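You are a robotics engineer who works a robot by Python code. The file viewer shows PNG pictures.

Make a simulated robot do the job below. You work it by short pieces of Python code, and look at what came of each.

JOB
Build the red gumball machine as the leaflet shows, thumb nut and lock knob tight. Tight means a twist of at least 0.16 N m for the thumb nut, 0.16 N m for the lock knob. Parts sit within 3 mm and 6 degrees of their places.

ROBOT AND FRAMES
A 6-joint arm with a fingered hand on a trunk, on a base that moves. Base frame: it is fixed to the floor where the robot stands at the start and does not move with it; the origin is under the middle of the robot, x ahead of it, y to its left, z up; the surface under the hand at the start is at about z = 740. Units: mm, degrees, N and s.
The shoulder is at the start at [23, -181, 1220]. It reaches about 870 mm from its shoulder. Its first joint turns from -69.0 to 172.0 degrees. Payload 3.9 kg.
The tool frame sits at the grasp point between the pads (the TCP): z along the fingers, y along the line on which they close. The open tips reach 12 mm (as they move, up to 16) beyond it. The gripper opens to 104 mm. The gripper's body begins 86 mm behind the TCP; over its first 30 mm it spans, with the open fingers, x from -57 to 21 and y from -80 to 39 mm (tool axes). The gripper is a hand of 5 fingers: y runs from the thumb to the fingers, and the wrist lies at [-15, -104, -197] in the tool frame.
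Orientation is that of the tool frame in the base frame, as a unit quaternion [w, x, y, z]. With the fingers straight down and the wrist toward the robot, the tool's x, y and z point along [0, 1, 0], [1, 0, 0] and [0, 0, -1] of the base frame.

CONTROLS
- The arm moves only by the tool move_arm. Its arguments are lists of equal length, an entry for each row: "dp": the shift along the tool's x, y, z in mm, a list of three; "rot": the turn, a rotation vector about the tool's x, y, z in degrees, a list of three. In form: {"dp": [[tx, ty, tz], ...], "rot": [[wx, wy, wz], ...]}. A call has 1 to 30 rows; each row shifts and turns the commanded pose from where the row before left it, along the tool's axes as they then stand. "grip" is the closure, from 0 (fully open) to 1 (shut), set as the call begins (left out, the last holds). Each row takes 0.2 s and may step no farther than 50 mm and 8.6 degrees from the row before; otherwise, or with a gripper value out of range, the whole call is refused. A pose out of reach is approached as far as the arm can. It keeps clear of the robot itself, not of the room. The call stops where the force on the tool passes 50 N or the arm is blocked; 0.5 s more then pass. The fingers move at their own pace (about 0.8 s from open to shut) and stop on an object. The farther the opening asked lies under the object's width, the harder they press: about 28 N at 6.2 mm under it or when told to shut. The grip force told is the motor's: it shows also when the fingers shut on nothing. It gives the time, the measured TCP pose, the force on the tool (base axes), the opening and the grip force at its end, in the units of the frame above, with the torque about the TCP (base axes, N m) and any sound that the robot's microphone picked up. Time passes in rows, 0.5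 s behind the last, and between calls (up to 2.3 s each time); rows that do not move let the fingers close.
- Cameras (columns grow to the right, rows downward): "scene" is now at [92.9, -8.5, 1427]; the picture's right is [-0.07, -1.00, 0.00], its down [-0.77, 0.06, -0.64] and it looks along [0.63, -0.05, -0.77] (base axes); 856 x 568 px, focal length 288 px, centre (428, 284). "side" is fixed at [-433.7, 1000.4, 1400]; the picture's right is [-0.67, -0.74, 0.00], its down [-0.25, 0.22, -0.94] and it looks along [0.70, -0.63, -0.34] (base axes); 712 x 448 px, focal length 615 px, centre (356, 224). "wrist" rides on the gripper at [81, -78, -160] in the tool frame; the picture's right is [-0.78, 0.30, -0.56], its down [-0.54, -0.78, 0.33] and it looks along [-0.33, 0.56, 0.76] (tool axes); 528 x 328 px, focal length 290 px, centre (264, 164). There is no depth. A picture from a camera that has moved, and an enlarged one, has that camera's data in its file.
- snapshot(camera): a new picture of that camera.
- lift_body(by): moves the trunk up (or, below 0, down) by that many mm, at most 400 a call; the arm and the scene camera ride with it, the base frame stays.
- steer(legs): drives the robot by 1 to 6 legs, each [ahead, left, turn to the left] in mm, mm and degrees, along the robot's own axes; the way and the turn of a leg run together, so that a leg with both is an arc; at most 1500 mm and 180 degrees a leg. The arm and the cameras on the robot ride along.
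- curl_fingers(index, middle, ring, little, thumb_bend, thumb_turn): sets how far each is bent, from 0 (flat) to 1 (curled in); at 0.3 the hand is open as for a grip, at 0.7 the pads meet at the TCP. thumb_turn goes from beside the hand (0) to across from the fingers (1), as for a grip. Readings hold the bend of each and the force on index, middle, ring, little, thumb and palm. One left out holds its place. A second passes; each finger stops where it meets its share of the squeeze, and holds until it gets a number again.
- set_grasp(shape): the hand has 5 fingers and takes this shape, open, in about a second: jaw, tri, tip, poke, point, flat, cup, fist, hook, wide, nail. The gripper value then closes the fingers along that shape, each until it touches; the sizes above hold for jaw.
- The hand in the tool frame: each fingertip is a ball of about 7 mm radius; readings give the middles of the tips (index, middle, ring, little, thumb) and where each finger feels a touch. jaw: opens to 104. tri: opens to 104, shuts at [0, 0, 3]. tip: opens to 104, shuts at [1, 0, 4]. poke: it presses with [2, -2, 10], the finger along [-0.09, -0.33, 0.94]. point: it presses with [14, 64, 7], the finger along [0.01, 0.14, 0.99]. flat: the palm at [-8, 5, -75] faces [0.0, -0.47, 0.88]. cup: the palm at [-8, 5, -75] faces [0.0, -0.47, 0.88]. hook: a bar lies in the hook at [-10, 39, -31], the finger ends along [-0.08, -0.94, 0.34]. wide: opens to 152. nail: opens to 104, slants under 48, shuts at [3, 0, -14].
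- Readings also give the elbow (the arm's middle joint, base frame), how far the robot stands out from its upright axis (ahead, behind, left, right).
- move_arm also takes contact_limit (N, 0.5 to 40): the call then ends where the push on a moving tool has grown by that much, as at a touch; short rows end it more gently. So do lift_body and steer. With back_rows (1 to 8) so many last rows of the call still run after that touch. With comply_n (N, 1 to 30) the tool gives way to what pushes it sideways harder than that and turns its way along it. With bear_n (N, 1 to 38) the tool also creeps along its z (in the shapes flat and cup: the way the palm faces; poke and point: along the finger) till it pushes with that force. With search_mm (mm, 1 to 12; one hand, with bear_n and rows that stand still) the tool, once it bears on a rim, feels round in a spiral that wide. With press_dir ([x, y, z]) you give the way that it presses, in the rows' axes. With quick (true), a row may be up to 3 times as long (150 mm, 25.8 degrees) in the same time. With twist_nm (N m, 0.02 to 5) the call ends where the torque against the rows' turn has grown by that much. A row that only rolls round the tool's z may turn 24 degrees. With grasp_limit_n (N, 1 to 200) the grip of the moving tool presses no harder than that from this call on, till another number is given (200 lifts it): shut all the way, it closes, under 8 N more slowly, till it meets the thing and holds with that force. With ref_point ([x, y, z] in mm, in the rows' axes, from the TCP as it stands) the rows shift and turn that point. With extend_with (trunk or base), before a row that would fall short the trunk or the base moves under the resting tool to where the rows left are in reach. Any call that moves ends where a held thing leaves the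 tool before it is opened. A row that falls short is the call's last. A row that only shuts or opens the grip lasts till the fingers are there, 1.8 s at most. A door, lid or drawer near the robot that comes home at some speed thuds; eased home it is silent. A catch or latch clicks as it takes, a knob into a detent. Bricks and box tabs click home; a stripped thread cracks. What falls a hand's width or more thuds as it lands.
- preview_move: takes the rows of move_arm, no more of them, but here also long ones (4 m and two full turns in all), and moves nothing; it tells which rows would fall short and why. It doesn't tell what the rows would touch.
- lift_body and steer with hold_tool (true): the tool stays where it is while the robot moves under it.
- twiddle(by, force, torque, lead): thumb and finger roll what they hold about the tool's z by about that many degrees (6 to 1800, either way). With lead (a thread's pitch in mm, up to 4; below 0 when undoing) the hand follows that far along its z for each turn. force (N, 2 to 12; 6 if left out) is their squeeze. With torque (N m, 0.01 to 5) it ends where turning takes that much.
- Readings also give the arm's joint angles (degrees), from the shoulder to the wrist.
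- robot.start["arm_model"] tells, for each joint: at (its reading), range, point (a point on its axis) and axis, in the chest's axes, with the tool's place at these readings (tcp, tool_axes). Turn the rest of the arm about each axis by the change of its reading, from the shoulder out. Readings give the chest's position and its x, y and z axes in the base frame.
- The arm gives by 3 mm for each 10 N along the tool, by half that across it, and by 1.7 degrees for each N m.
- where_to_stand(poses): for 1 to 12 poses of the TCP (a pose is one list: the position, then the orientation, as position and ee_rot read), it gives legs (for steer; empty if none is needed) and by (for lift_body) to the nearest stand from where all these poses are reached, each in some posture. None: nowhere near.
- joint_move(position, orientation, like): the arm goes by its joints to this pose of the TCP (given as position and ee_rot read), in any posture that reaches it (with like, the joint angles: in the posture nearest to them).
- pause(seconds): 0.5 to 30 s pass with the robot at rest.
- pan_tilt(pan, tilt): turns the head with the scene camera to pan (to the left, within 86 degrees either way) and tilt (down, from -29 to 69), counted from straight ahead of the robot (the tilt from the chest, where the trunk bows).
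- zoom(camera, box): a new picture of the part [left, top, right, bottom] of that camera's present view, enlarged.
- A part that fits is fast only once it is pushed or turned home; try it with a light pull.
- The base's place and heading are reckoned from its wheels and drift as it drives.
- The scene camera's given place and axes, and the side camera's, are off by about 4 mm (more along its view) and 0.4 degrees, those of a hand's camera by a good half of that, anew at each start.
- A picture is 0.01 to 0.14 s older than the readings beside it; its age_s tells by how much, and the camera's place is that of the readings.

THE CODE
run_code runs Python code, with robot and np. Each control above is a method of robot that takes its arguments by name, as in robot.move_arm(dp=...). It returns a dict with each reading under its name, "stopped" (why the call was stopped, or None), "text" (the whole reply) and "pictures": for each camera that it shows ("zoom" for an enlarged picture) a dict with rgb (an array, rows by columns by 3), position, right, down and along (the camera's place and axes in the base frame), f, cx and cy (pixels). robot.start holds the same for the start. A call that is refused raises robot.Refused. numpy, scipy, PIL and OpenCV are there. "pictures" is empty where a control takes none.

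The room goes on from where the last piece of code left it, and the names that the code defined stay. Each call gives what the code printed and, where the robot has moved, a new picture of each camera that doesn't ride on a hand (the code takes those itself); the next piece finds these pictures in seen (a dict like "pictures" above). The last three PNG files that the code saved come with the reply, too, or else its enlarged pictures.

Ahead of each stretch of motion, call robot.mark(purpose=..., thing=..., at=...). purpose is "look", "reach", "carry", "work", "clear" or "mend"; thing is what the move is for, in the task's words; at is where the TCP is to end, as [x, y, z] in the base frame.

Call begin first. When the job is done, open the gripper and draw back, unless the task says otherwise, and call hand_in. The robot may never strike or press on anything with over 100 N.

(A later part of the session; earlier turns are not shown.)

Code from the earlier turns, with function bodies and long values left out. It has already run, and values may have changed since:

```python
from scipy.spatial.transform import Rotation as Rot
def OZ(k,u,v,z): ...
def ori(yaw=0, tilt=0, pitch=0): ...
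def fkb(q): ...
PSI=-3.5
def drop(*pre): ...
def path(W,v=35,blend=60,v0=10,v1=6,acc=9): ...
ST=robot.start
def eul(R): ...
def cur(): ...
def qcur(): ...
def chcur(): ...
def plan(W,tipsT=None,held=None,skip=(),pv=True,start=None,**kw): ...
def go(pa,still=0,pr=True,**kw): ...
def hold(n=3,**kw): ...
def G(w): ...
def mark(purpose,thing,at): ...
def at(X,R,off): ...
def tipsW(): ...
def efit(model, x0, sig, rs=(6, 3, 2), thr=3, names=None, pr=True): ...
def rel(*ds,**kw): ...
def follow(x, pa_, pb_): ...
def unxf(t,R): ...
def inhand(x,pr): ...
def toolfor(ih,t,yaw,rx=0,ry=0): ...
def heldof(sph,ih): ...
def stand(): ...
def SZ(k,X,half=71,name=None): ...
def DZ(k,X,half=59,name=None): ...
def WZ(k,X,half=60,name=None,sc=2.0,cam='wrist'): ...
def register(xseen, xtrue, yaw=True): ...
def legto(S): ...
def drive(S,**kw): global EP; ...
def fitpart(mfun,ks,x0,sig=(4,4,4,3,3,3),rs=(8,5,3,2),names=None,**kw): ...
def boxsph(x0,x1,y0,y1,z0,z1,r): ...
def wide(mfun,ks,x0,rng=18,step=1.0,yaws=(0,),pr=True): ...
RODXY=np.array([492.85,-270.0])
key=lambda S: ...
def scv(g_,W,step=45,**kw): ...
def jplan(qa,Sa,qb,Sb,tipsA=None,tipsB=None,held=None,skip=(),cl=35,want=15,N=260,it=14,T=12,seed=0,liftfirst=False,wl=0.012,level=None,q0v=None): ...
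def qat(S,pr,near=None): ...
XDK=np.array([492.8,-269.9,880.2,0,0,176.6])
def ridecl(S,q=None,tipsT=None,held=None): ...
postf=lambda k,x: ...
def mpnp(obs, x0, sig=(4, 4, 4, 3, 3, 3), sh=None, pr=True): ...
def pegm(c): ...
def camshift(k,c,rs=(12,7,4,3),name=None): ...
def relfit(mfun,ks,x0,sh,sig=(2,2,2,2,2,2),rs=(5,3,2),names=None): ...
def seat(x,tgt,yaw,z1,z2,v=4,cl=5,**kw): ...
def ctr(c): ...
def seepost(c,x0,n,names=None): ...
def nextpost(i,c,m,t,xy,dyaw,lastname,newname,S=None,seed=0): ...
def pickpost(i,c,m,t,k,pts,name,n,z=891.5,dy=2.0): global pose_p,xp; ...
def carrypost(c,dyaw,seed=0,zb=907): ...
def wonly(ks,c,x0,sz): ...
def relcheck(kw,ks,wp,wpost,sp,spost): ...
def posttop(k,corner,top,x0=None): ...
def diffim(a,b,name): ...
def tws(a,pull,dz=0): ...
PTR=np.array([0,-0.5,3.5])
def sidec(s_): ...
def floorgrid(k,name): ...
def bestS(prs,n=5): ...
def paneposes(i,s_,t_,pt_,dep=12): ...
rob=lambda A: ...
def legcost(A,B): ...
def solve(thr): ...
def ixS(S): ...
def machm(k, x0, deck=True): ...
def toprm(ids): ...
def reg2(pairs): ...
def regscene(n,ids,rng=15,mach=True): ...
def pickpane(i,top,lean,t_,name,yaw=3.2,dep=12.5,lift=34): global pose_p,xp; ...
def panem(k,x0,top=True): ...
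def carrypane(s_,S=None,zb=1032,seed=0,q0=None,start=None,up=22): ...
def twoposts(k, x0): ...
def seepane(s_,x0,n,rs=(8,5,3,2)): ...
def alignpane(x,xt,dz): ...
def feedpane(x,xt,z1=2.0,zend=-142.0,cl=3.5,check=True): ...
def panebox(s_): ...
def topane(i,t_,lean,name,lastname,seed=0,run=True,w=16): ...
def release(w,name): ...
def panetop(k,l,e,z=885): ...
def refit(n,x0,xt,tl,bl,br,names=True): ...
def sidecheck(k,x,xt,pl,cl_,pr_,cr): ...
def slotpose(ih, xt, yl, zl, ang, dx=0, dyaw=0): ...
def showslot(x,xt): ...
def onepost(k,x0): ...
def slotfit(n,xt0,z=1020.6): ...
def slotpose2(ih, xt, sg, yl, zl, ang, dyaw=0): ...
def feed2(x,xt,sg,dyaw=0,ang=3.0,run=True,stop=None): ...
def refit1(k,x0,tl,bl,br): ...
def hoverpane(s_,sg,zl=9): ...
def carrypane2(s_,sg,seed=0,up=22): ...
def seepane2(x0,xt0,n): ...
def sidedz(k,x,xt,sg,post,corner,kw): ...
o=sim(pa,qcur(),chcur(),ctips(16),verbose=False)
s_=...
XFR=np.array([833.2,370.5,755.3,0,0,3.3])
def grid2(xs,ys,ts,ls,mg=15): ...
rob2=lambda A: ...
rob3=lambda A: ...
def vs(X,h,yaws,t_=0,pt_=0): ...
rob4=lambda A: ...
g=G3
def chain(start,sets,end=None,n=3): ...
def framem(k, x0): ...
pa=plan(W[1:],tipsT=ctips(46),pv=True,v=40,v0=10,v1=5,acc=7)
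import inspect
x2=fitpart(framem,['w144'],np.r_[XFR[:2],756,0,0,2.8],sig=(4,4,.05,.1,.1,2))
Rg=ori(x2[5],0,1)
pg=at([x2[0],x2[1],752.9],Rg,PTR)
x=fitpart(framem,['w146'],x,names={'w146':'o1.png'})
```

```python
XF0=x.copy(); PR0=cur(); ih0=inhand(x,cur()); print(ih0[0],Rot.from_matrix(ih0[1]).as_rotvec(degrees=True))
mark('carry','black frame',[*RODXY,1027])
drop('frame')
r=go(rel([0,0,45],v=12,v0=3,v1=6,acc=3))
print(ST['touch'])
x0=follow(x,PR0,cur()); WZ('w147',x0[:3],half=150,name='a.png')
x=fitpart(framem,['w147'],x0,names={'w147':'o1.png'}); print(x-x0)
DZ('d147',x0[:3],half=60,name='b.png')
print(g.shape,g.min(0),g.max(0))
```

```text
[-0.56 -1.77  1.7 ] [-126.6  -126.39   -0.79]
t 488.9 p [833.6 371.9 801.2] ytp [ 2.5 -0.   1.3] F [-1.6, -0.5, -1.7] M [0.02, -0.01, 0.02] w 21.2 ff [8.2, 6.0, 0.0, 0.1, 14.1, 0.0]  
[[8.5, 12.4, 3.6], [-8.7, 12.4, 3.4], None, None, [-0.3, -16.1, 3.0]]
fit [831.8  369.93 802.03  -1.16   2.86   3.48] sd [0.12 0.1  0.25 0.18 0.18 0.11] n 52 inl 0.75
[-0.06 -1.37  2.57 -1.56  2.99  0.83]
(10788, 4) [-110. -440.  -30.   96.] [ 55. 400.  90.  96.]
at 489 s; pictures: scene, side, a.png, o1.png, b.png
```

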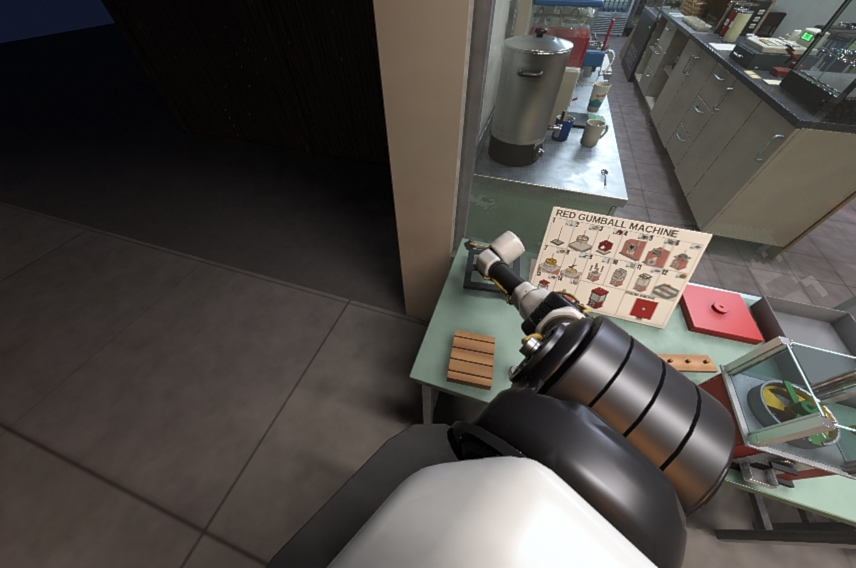

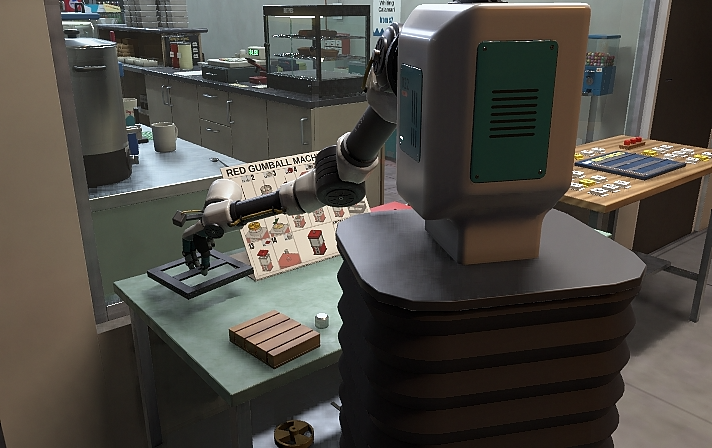

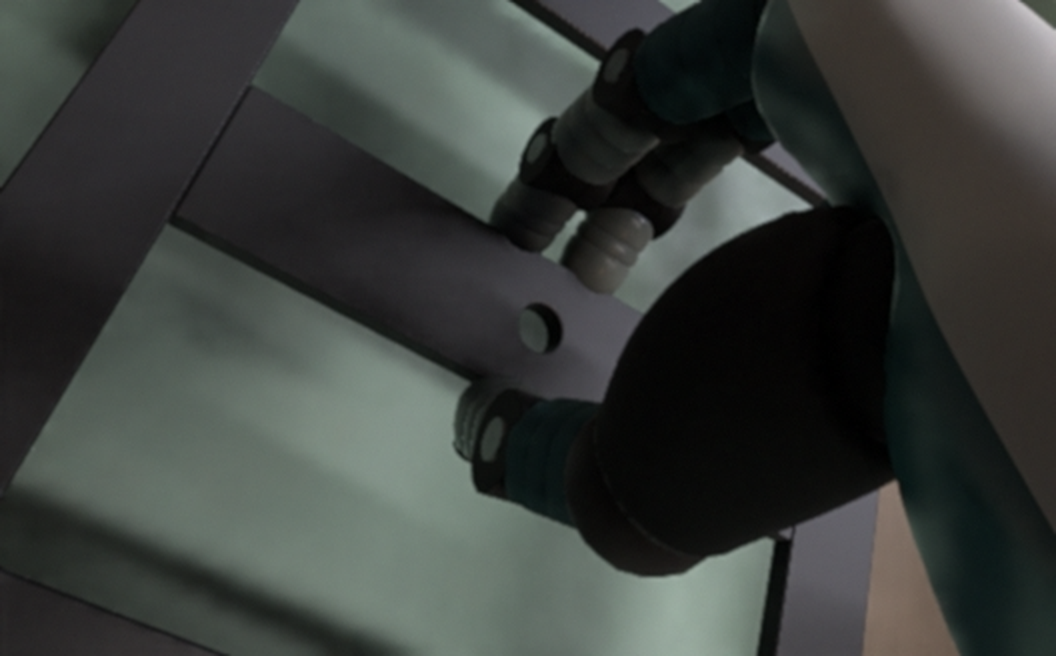

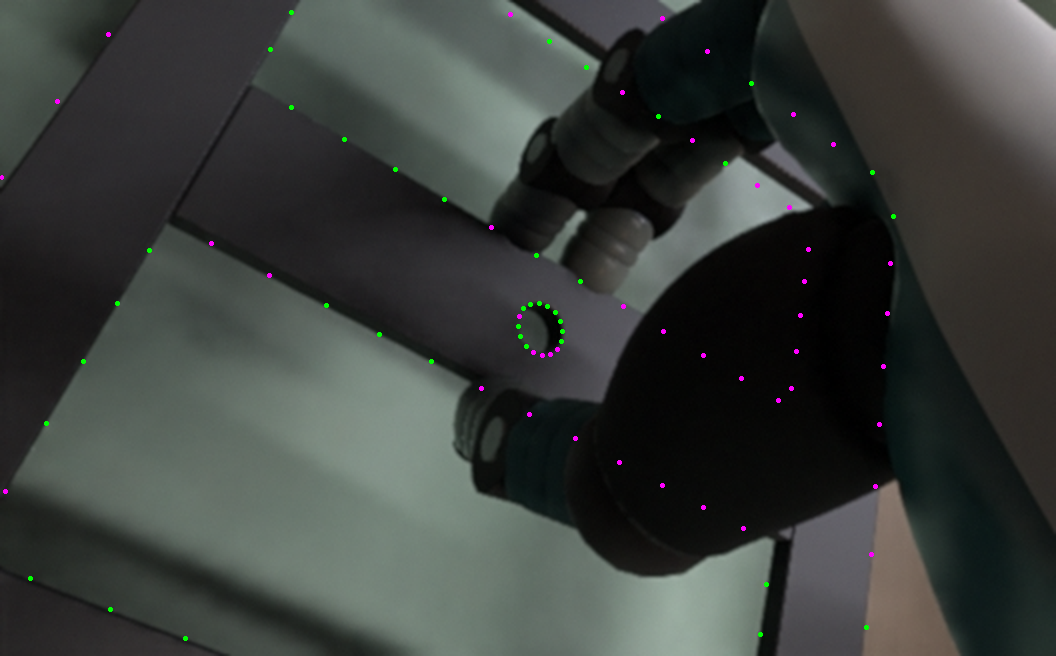

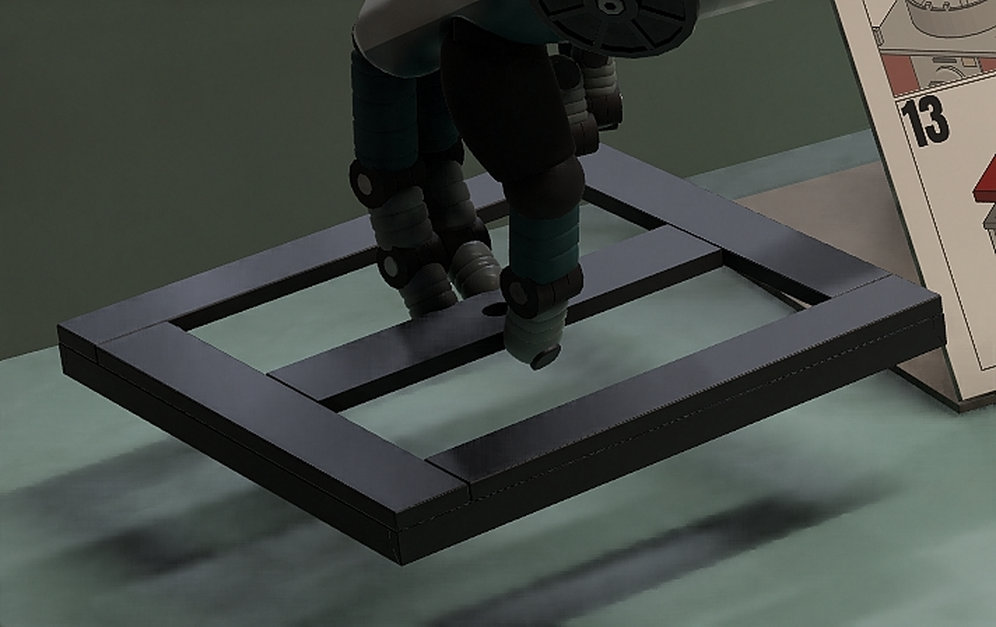

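```python
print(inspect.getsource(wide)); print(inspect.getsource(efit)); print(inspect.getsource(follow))
xa=wide(framem,['d146'],XF0,12); xa=fitpart(framem,['d146'],xa,(4,4,.05,.5,.5,1),rs=(3,2,2),names={'d146':'o2.png'}); print('side ref',xa-XF0)
V=np.array([[-91,91,0],[-91,-91,0],[91,91,0],[-91,91,-15.3]])
obs=[('d147',[-91,91,0],(398,516)),('d147',[-91,-91,0],(941,297)),('d147',[91,91,0],(57,326)),('d147',[-91,91,-15.3],(400,565)),('d147',[0,0,0],(506,309))]
xb=mpnp(obs,x0+np.r_[(xa-XF0)[:3],0,0,0],sig=(2,2,3,5,5,5))
xb=fitpart(framem,['d147'],xb,(1.5,1.5,2,3,3,3),rs=(4,3,2),names={'d147':'o1.png'}); print(xb-(xa-XF0))
```

```text
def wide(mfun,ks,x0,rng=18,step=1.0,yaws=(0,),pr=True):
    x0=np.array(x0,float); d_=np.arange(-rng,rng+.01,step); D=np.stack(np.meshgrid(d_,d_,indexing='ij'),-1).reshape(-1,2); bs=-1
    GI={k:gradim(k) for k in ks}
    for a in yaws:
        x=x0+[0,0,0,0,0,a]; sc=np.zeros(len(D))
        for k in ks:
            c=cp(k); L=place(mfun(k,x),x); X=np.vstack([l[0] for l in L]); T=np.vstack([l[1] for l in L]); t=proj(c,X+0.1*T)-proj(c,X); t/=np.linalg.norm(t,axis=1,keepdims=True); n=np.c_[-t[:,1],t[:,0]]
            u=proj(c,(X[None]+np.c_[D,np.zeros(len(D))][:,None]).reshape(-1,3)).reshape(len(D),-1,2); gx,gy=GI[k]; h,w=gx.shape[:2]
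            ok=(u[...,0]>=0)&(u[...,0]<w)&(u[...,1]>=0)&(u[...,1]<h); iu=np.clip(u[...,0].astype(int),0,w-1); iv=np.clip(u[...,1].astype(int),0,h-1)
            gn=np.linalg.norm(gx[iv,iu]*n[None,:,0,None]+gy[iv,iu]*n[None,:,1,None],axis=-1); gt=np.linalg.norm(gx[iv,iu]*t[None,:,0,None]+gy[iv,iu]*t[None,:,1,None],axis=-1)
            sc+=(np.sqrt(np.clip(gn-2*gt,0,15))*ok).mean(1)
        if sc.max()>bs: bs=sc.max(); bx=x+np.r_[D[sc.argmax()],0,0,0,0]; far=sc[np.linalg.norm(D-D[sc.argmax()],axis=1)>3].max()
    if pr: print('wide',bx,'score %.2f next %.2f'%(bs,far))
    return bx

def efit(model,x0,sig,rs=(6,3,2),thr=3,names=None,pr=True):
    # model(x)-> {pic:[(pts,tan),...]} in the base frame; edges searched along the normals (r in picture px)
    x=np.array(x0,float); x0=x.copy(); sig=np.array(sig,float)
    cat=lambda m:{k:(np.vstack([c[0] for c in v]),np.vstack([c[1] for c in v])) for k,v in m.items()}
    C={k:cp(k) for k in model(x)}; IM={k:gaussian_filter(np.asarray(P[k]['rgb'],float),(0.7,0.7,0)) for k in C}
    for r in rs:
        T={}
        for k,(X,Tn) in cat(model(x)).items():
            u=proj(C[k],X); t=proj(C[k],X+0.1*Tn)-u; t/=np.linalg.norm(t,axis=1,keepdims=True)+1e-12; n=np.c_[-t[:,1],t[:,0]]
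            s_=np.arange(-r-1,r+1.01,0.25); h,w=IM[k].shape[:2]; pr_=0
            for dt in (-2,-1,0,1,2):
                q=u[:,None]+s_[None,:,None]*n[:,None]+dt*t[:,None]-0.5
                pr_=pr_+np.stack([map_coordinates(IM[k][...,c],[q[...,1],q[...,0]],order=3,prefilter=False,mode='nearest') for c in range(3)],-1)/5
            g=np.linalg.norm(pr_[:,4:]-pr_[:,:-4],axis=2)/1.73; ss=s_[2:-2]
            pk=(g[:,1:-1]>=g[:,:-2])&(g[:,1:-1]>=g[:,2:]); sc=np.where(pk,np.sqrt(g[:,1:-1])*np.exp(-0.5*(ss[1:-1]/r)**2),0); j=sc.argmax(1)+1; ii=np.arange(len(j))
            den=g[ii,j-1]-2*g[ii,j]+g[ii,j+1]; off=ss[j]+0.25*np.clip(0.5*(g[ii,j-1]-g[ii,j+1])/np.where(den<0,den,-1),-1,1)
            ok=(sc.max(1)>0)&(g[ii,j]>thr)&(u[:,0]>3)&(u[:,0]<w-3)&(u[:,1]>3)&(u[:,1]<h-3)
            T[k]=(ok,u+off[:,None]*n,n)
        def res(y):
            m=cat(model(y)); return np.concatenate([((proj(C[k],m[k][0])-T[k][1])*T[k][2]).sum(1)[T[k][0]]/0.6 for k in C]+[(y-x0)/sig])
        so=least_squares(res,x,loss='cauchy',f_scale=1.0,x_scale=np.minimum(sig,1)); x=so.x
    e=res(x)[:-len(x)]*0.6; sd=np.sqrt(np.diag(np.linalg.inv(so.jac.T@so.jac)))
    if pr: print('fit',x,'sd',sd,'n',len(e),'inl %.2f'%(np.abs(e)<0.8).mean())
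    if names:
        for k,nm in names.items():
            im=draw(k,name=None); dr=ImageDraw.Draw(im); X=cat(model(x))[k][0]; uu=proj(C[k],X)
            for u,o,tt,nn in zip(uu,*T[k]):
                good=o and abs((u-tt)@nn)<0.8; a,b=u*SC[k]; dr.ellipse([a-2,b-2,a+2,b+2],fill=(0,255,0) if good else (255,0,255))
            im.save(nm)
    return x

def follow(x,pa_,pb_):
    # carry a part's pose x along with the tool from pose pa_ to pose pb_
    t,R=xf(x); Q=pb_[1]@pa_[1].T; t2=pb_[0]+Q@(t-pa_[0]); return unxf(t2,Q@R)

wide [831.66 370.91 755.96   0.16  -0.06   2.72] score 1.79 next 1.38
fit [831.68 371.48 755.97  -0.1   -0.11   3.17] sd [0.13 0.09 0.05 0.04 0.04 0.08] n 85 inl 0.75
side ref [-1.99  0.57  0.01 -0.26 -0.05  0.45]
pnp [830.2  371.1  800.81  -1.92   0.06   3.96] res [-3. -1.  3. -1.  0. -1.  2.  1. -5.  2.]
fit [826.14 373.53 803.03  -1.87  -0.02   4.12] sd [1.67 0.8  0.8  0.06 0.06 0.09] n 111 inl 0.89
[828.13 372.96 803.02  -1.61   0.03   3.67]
at 489 s; pictures: o2.png, o1.png
```

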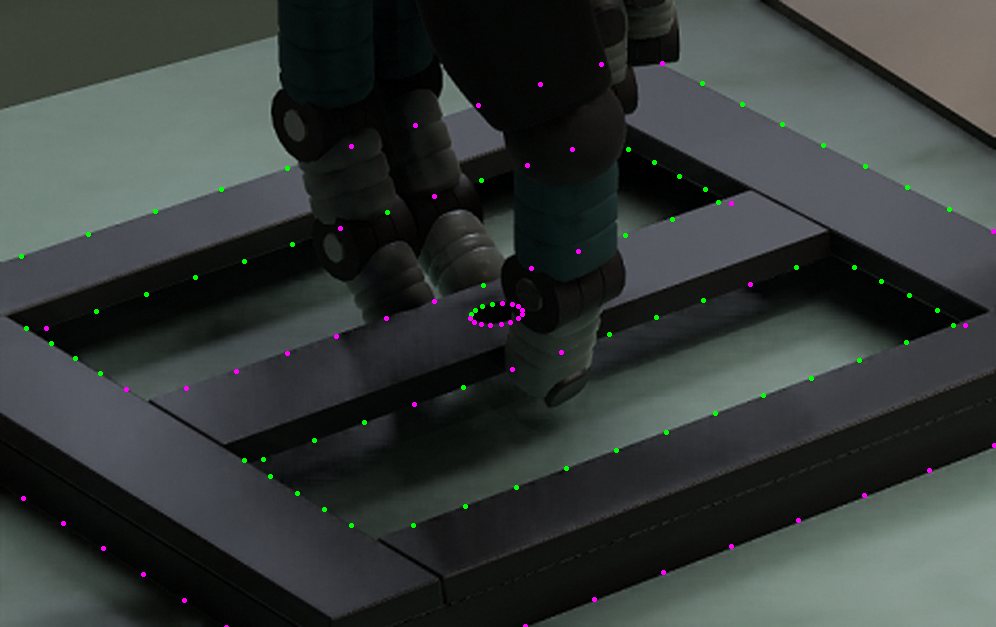

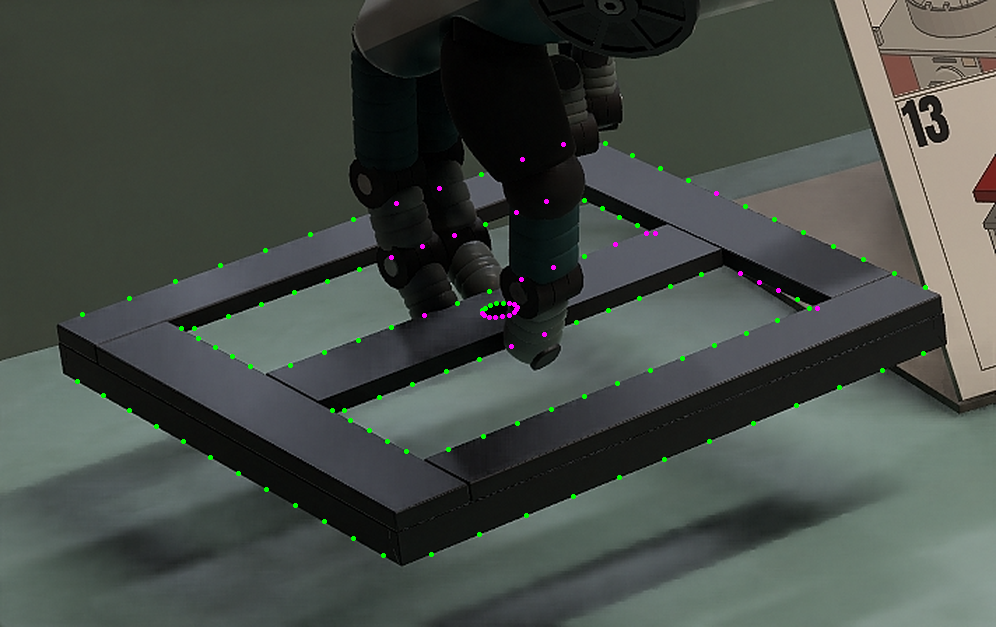

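```python
xi=np.r_[x0[:3],-1.6,0,3.6]
x=fitpart(framem,['w147'],xi,(3,3,2,.3,.3,.5),rs=(8,5,3,2),names={'w147':'o1.png'}); print(x-x0)
ihf=inhand(x,cur()); print(ihf[0])
FSP=boxsph(-94,94,-94,94,-22,6,14); held=heldof(FSP,ihf); print(len(held))
pP,RP=toolfor(ihf,[*RODXY,1026.3],PSI); print(pP,eul(RP))
W=[(pP+[0,0,95],RP),(pP,RP)]
s_=scv(g,W,step=48)
o=np.argsort(-s_)[:15]; print(np.c_[g[o],s_[o]].round(0))
for S in [(-80,220,6),(-95,190,6),(-80,190,6),(-95,220,6),(50,380,-6),(-95,160,6),(-95,250,6),(-95,250,12)]:
    j=np.argmin(np.abs(g[:,:3]-S).sum(1)); print(g[j],s_[j].round(1))
```

```text
fit [832.25 369.7  801.44  -2.3   -0.42   3.49] sd [0.12 0.09 0.23 0.18 0.2  0.11] n 52 inl 0.85
[ 0.39 -1.61  1.98 -2.7  -0.29  0.85]
[-2.18 -1.41 -0.27]
100
[ 494.43 -267.92 1026.14] [-4.49  2.29  0.98]
Traceback (most recent call last):
  File "code343", line 7, in <module>
    s_=scv(g,W,step=48)
  File "code144", line 4, in scv
    if len(r[0]): o[[IX[k] for k in key(r[0])]]=r[1]
                     ~~^^^
KeyError: (np.float64(-110.0), np.float64(-440.0), np.float64(30.0), np.float64(96.0))
at 489 s; pictures: o1.png
```

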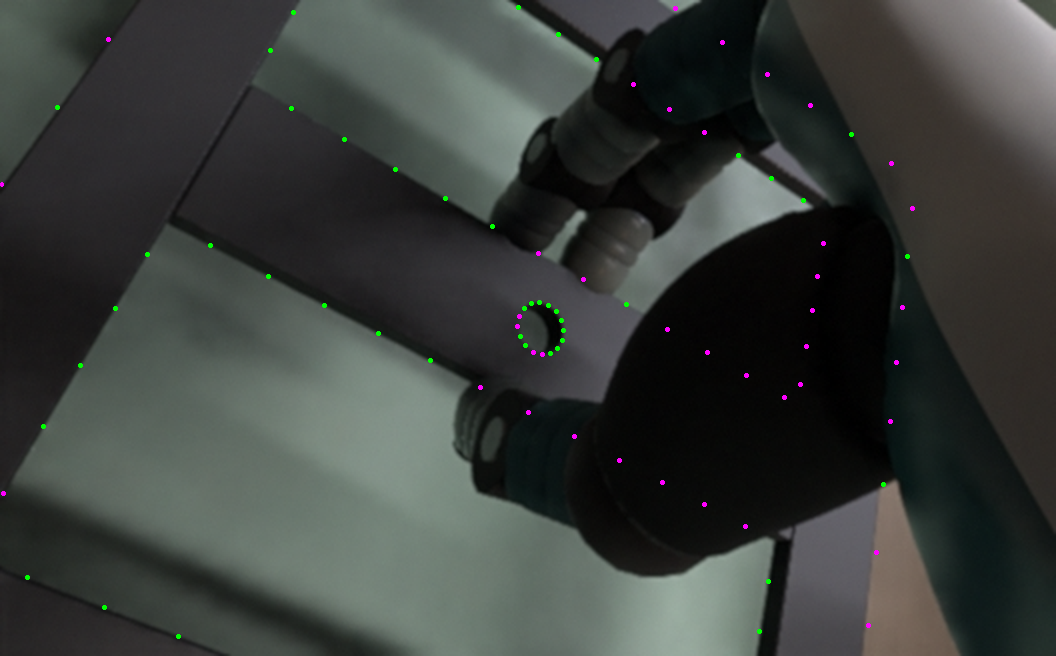

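```python
KG=key(g); IX={k:i for i,k in enumerate(KG)}
x=fitpart(framem,['w147'],np.r_[x[:3],-1.7,0,3.6],(3,3,2,.05,.05,.5),rs=(5,3,2)); ihf=inhand(x,cur()); held=heldof(FSP,ihf)
pP,RP=toolfor(ihf,[*RODXY,1026.3],PSI); print(pP,eul(RP))
W=[(pP+[0,0,95],RP),(pP,RP)]
s_=scv(g,W,step=48)
o=np.argsort(-s_)[:12]; print(np.c_[g[o],s_[o]].round(0))
for S in [(-80,220,6),(-95,190,6),(-80,190,6),(-95,220,6),(50,380,-6),(-95,160,6),(-95,250,6),(-95,250,12),(-80,250,6),(-80,280,6),(-80,280,12)]:
    j=np.argmin(np.abs(g[:,:3]-S).sum(1)); print(g[j],s_[j].round(1))
```

```text
fit [832.26 369.81 801.55  -1.71  -0.01   3.66] sd [0.13 0.09 0.19 0.05 0.05 0.12] n 49 inl 0.82
[ 494.42 -268.04 1026.01] [-4.65  1.69  1.36]
[[-110.  310.   10.   96.   37.]
 [-110.  280.   10.   96.   36.]
 [-110.  250.   10.   96.   36.]
 [ -80.  340.    6.   96.   36.]
 [ -65.  340.    6.   96.   35.]
 [ -80.  310.    6.   96.   35.]
 [-110.  310.    6.   96.   35.]
 [ -35.  310.    2.   96.   35.]
 [ -35.  280.    2.   96.   35.]
 [-110.  220.   10.   96.   35.]
 [ -80.  280.    6.   96.   35.]
 [ -35.  340.    2.   96.   35.]]
[-80. 220.   6.  96.] 32.5
[-95. 190.   6.  96.] 28.7
[-80. 190.   6.  96.] 30.1
[-95. 220.   6.  96.] 30.9
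[ 55. 370.  -6.  96.] 34.4
[-95. 160.   6.  96.] 26.0
[-95. 250.   6.  96.] 32.5
[-95. 250.  10.  96.] 29.4
[-80. 250.   6.  96.] 34.1
[-80. 280.   6.  96.] 34.9
[-80. 280.  10.  96.] 22.0
at 489 s; pictures: none, as the robot has not moved
```

```python
Sb=np.array([-80,220,6,96.]); hov=(pP+[0,0,100],RP); qb=qat(Sb,hov); print(qcur().round(),qb.round())
lev=cur()[1].T@np.array([0,0,1.]); 
res=[]
for seed in range(2):
    res.append(jplan(qcur(),stand(),qb,Sb,held=held,cl=40,seed=seed,level=lev,N=200,it=12))
print(legto(Sb))
```

```text
[ 10.  43.  51.  17. -40.  47.] [ 33.  54.  88.  49. -83.   9.]
jplan pen 0.0 margin 22 clear 45 ride 62 len 645 qv [ 48.  54.  71.  44. -93.   0.] via [ 831.  514. 1156.] [43.  2. -6.]
jplan pen 0.0 margin 28 clear 72 ride 999 len 621 qv [ 39.  54.  82.  34. -87.  22.] via [ 835.  530. 1157.] [27.  1.  2.]
[np.float64(-213.1163617149905), np.float64(-80.03141468286101), np.float64(-54.05849674624406)]
at 489 s; pictures: none, as the robot has not moved
```

```python
W1,qv,W2=res[1]
print(np.array([np.r_[w[0],eul(w[1])] for w in W1]).round()); print(np.array([np.r_[w[0],eul(w[1])] for w in W2]).round()[[0,5,11]])
pa=plan(W1[1:],held=held,v=32,acc=7)
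print(ridecl(Sb,q=qv,held=held))
```

```text
[[ 843.  380.  804.    3.   -0.    1.]
 [ 853.  396.  830.    4.   -1.    2.]
 [ 861.  412.  858.    4.   -1.    2.]
 [ 868.  428.  888.    5.   -1.    2.]
 [ 873.  443.  919.    7.   -1.    2.]
 [ 875.  458.  951.    8.   -1.    2.]
 [ 875.  472.  984.   10.   -1.    2.]
 [ 873.  486. 1017.   12.   -0.    2.]
 [ 868.  499. 1052.   15.    0.    2.]
 [ 859.  511. 1087.   18.    1.    2.]
 [ 849.  521. 1122.   22.    1.    2.]
 [ 835.  530. 1157.   27.    1.    2.]]
[[ 489. -337. 1157.  -27.    1.    2.]
 [ 495. -296. 1142.  -12.   -2.    1.]
 [ 496. -267. 1127.   -5.    2.    2.]]
rows 16 err 0.0 dq 4 |q6| 40 self 133 marg [ 76.  66.  47. 133.  28. 125.] end [ 43.  51.  78.  31. -87.  18.] {'arm': {}, 'hand': {}, 'held': {}}
preview: every row is in reach
fingertips at the last pose, as now bent (base frame): [[851.0, 537.0, 1154.0], [860.0, 522.0, 1155.0], [846.0, 496.0, 1223.0], [850.0, 485.0, 1228.0], [822.0, 513.0, 1154.0]]
ride {'rod': 49.1}
49.1
at 489 s; pictures: scene, side
```

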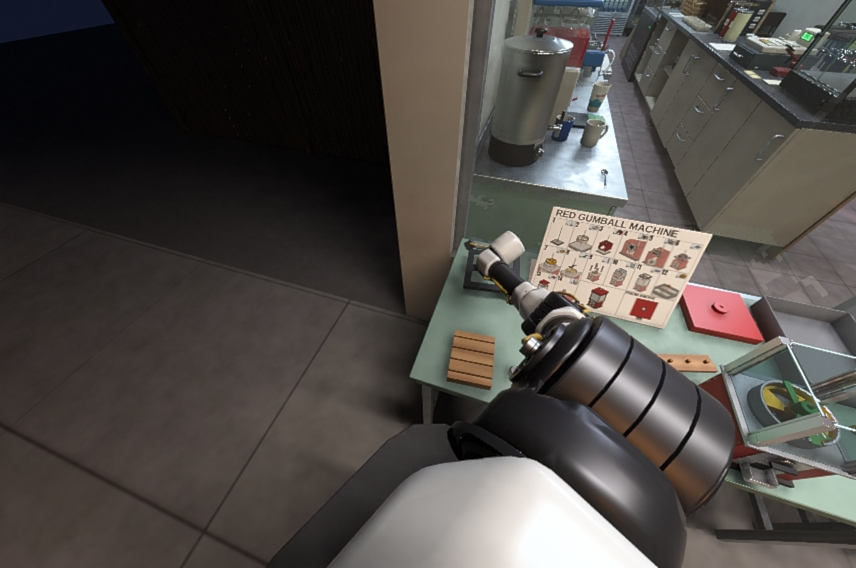

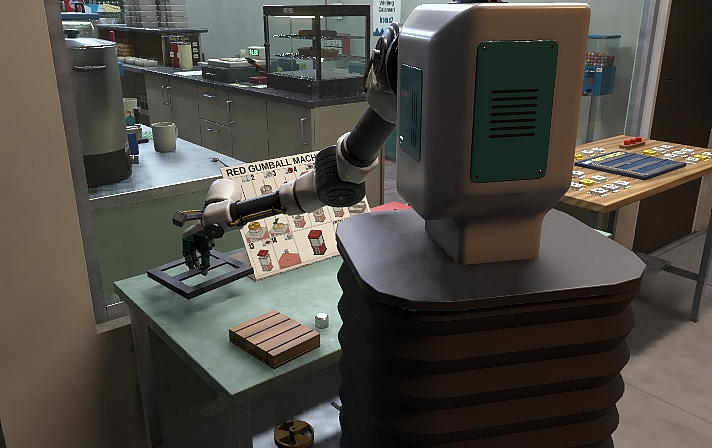

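```python
pe=pP+[0,12,124]; qv=qat(Sb,(pe,RP)); p_,R_,_,_=fkb(qv[None]); c,cR=chcur(); pv_=p_[0]@cR.T+c; Rv=cR@R_[0]; print(pv_,eul(Rv),qv)
p0,R0=cur()
W=[(np.array([850,455,960.]),ori(14,0.7,1.3),150),(pv_,Rv)]
pa=plan(W,held=held,v=32,acc=7,blend=150)
print(ridecl(Sb,q=qv,held=held))
```

```text
[ 763.32  574.86 1147.14] [49.06  2.12  1.01] [ 36.  53.  90.  48. -88.  10.]
rows 16 err 0.0 dq 4 |q6| 40 self 133 marg [ 75.  66.  49. 116.  27. 125.] end [ 36.  53.  90.  48. -88.  10.] {'arm': {}, 'hand': {}, 'held': {}}
preview: every row is in reach
fingertips at the last pose, as now bent (base frame): [[774.0, 585.0, 1144.0], [787.0, 575.0, 1144.0], [786.0, 545.0, 1213.0], [795.0, 536.0, 1217.0], [756.0, 552.0, 1144.0]]
ride {'rod': 41.1}
41.1
at 489 s; pictures: scene, side
```

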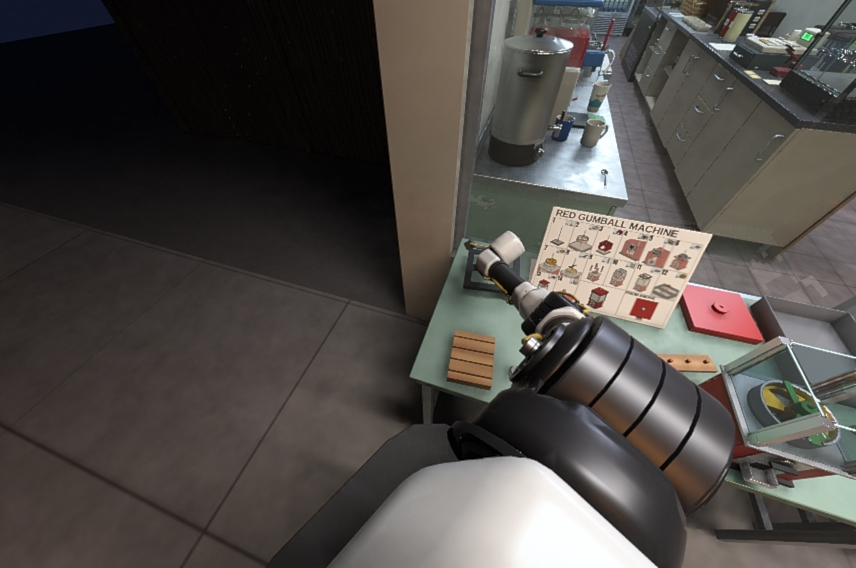

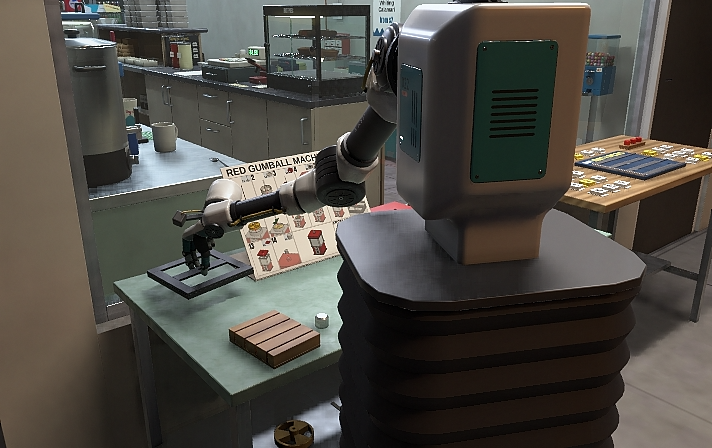

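```python
pr=cur(); r=go(pa)
x0=follow(x,pr,cur()); WZ('w148',x0[:3],half=150,name='a.png')
x=fitpart(framem,['w148'],x0,(3,3,2,2,2,2),names={'w148':'o1.png'}); print(x-x0, ST['touch'])
print(ridecl(Sb,held=held))
```

```text
t 492.5 p [ 764.4  575.9 1148.3] ytp [49.1  2.1  0.8] F [-0.4, -0.2, -1.1] M [-0.02, -0.03, 0.0] w 21.1 ff [9.5, 5.5, 0.0, 0.1, 15.0, 0.1]  
fit [ 763.5   573.65 1147.48    0.66    1.65   50.59] sd [0.18 0.12 0.33 0.29 0.21 0.12] n 51 inl 0.71
[-1.55  0.16 -1.1   0.8   0.94  0.31] [[8.3, 11.9, 3.9], [-9.2, 11.5, 2.9], None, None, [-0.5, -15.9, 2.4]]
ride {'rod': 41.7}
41.7
at 493 s; pictures: scene, side, a.png, o1.png
```

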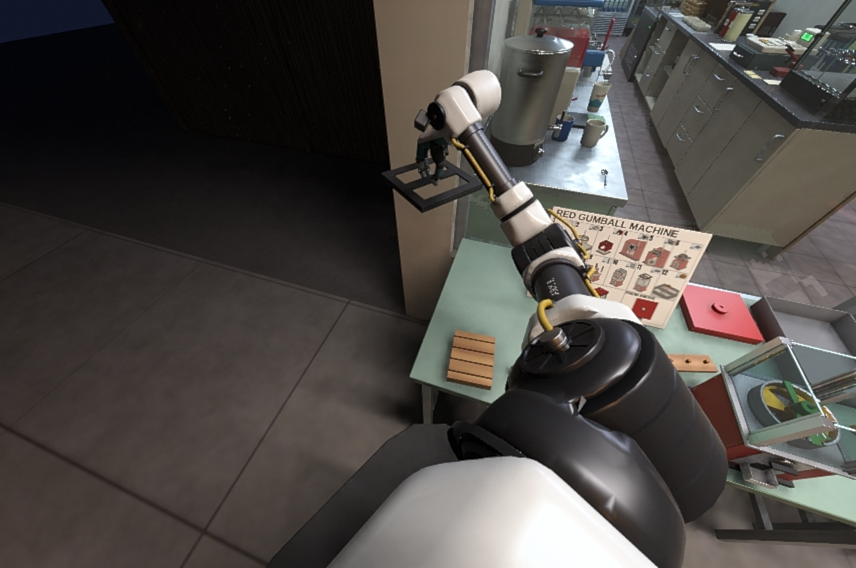

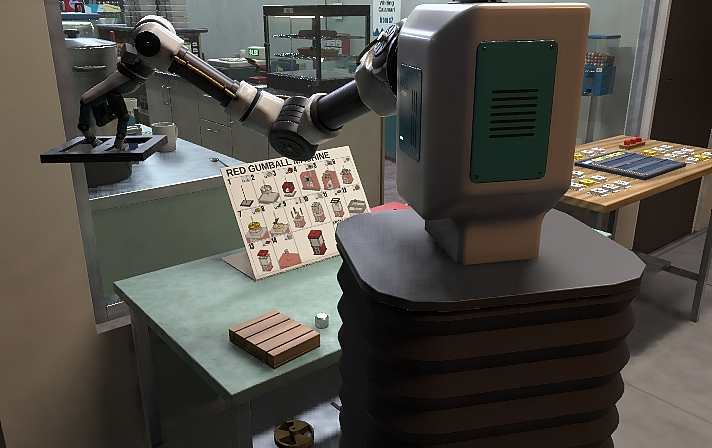

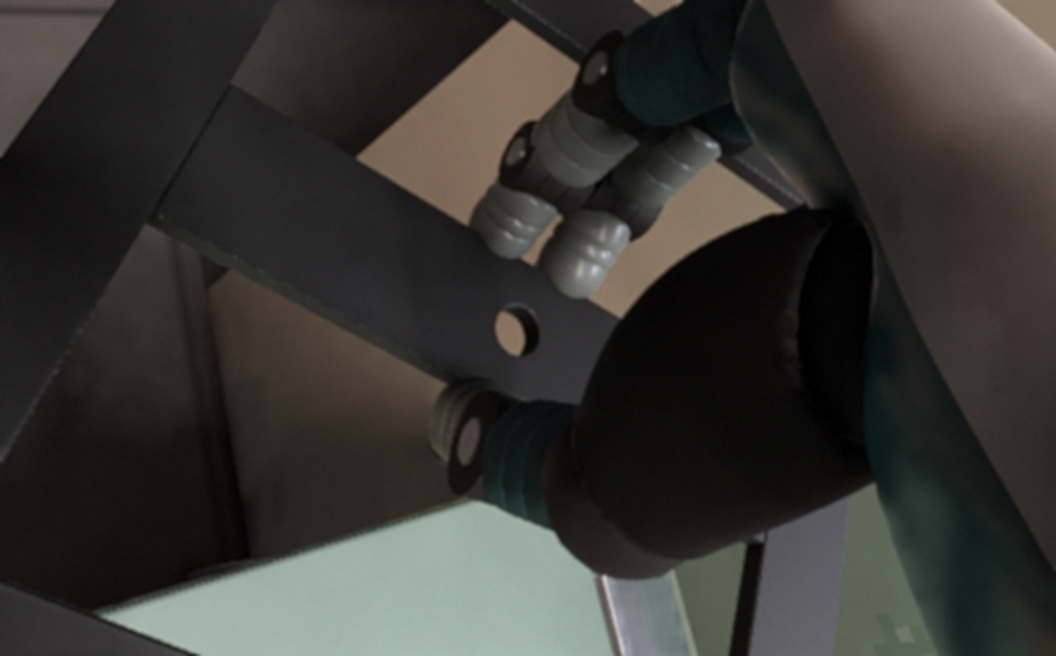

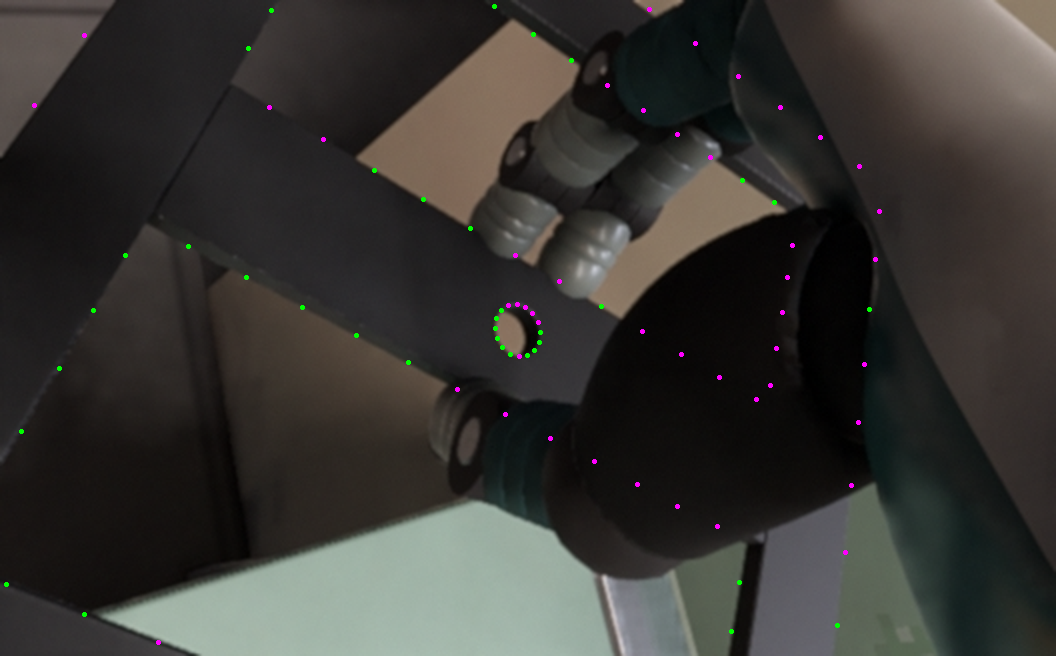

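```python
ihf=inhand(x,cur())
drive(Sb)
prs=regscene(149,[]); print(prs[0][0]-XDK)
x0=np.array(unxf(cur()[0]+cur()[1]@ihf[0],cur()[1]@ihf[1])); print(x0)
WZ('w149',x0[:3],half=160,name='a.png'); DZ('d149',[*RODXY,1070],half=50,name='b.png')
```

```text
t 495.5 p [ 483.4 -256.9 1149. ] ytp [-4.9  2.2  0.8] F [0.4, -0.2, -2.6] M [0.0, -0.01, -0.03] w 21.1 ff [9.2, 5.2, 0.1, 0.1, 14.5, 0.1]  
stand [-83.9 219.3   6.   96. ]
wide [ 488.8 -264.9  880.2    0.     0.   176.6] score 2.35 next 1.68
fit [ 488.86 -264.9   880.19   -0.04   -0.22  176.04] sd [0.12 0.12 0.05 0.04 0.04 0.05] n 73 inl 0.97
[-3.94  5.   -0.01 -0.04 -0.22 -0.56]
[ 481.05 -257.46 1148.18    1.81    0.42   -3.46]
at 495 s; pictures: scene, side, o1.png, a.png, b.png
```

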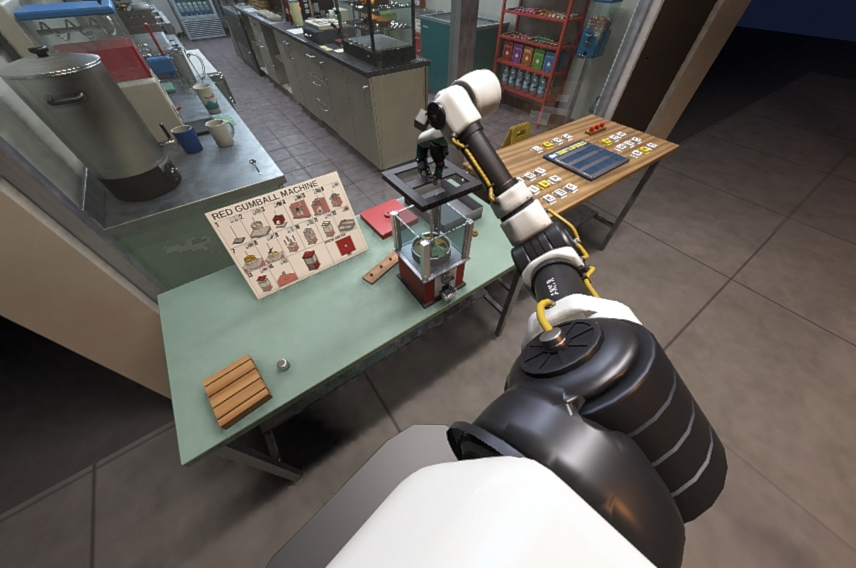

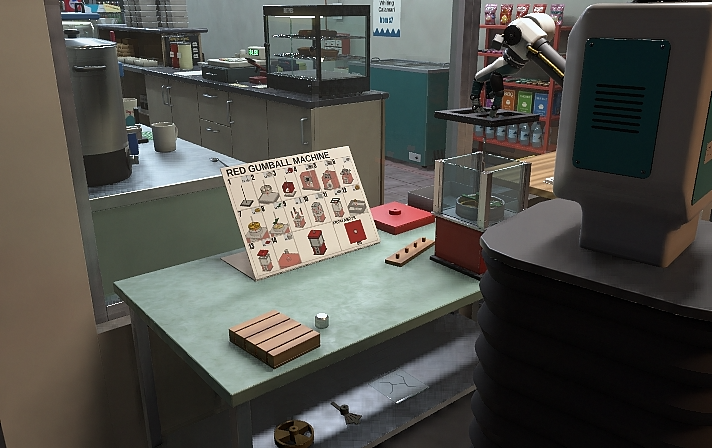

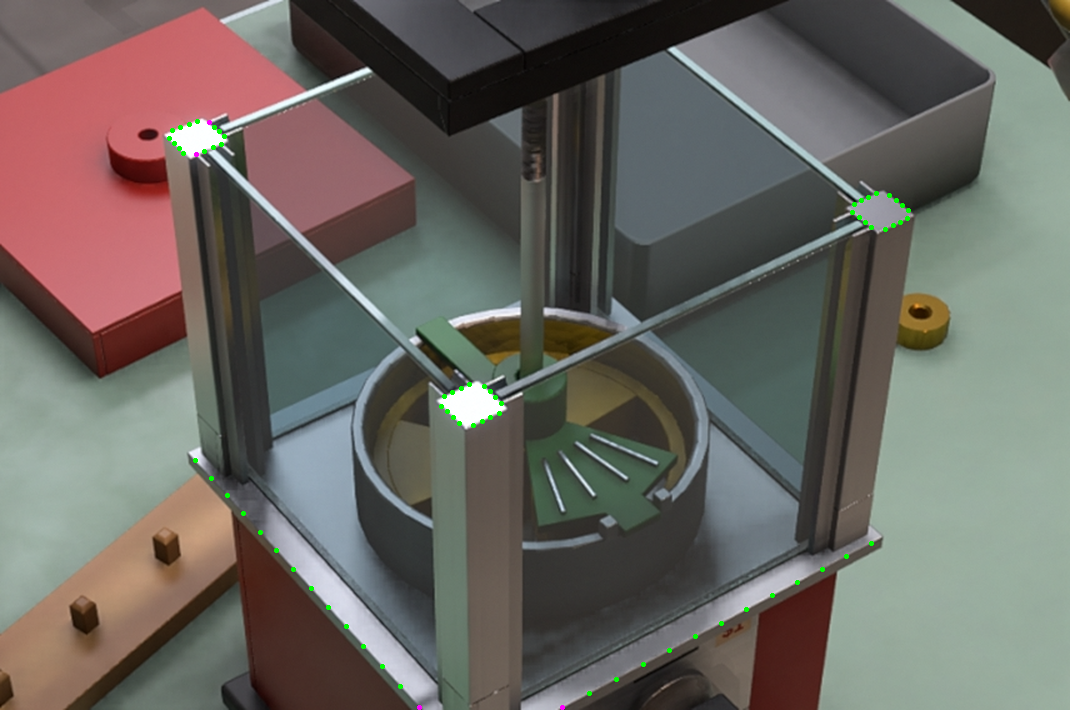

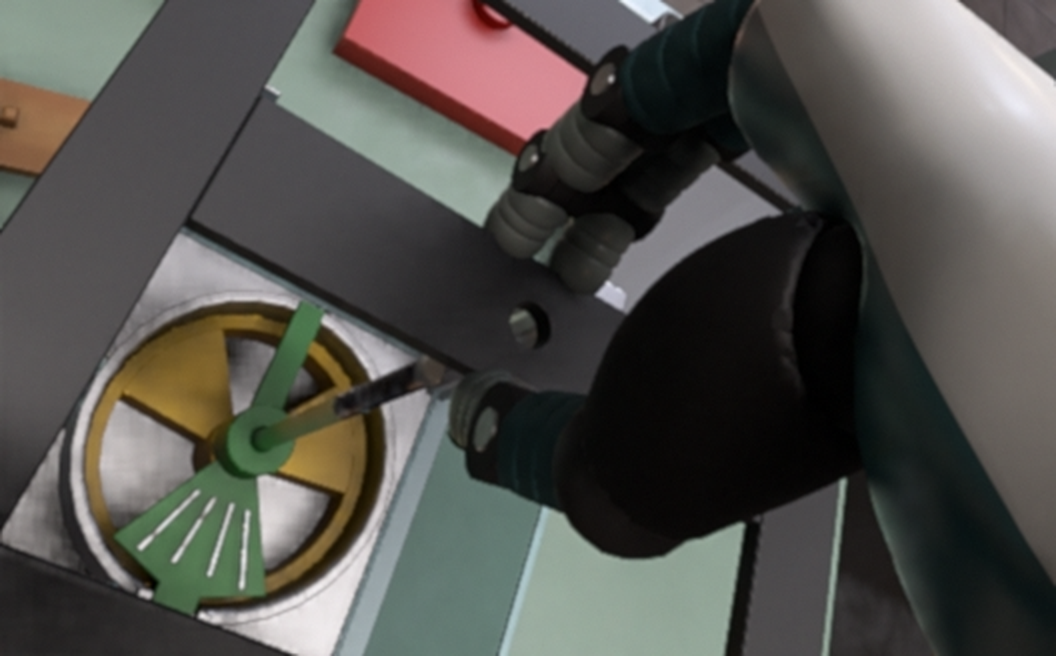

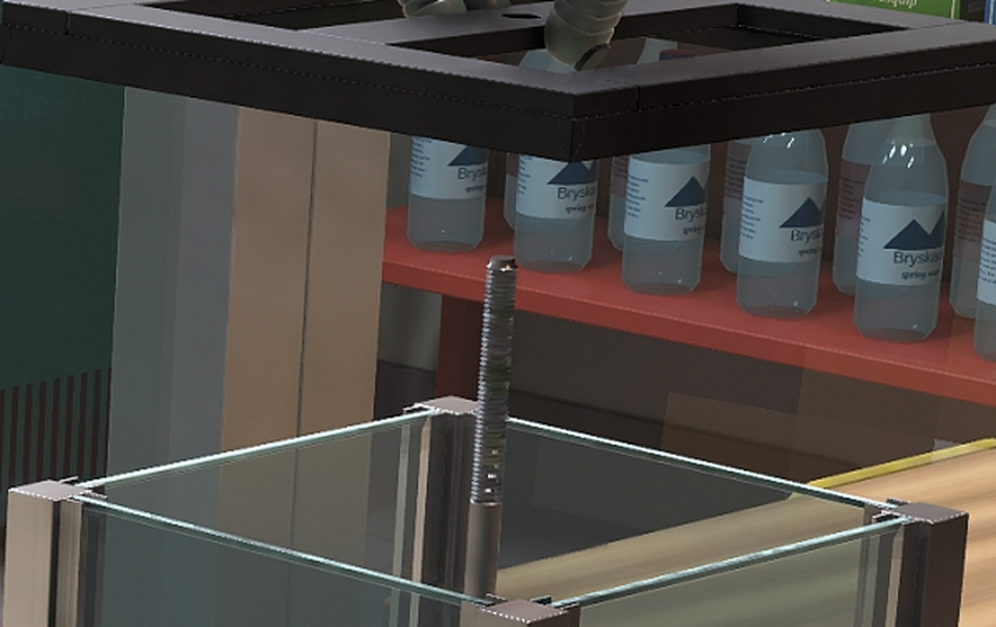

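```python
register(*prs[0]); print(stand(),cur()[0])
x0=np.array(unxf(cur()[0]+cur()[1]@ihf[0],cur()[1]@ihf[1]))
def both(n,x0,zc=1080,hs=62,hd=52,ov=True):
    SZ('s%d'%n,[*RODXY,zc],half=hs); DZ('d%d'%n,[*RODXY,zc],half=hd); out={}
    for c_,nm in (('s','o1.png'),('d','o2.png')):
        k=c_+str(n); f=lambda k,x: machm(k,x,c_=='s')
        xm=wide(f,[k],XDK,5,pr=False); xm=fitpart(f,[k],xm,(3,3,.05,.05,.05,.5 if c_=='s' else .05),rs=(3,2,2),pr=False)
        xa=wide(framem,[k],x0+np.r_[(xm-XDK)[:3],0,0,0],5,pr=False); xa=fitpart(framem,[k],xa,(1,1,1,2,2,2),rs=(5,3,2),names={k:nm} if ov else None)
        print(c_,'mach',(xm-XDK).round(2),'frame rel',(xa-(xm-XDK)).round(2)); out[c_]=xa-(xm-XDK)
    return out
print(x0); o=both(150,x0,zc=1090,hs=66,hd=62)
WZ('w150',x0[:3],half=160); xw=fitpart(framem,['w150'],x0,(3,3,2,2,2,2),names={'w150':'o3.png'})
print(OZ('w150',430,374,1083.8))
```

```text
frame mended by [ 3.9 -5. ] 0.56 deg
[-84.65 208.68   6.52  96.  ] [ 487.26 -261.92 1149.  ]
[ 484.92 -262.54 1148.18    1.81    0.44   -2.9 ]
fit [ 484.43 -261.3  1148.55    1.74    0.28   -2.92] sd [0.45 0.35 0.34 0.06 0.05 0.07] n 114 inl 0.82
s mach [-0.07  0.03  0.01  0.   -0.16  0.01] frame rel [ 484.5  -261.33 1148.54    1.74    0.44   -2.94]
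fit [ 469.16 -238.6  1151.84    1.81    0.41   -3.08] sd [2.7  3.66 0.76 0.06 0.05 0.32] n 113 inl 0.86
d mach [-0.9   0.57  0.   -0.01 -0.02 -0.01] frame rel [ 470.07 -239.17 1151.83    1.82    0.43   -3.06]
fit [ 486.24 -263.9  1146.82    1.35    0.04   -3.13] sd [0.11 0.08 0.2  0.16 0.18 0.1 ] n 57 inl 0.74
[ 490.37 -270.05 1083.8 ]
at 495 s; pictures: o1.png, o2.png, o3.png
```

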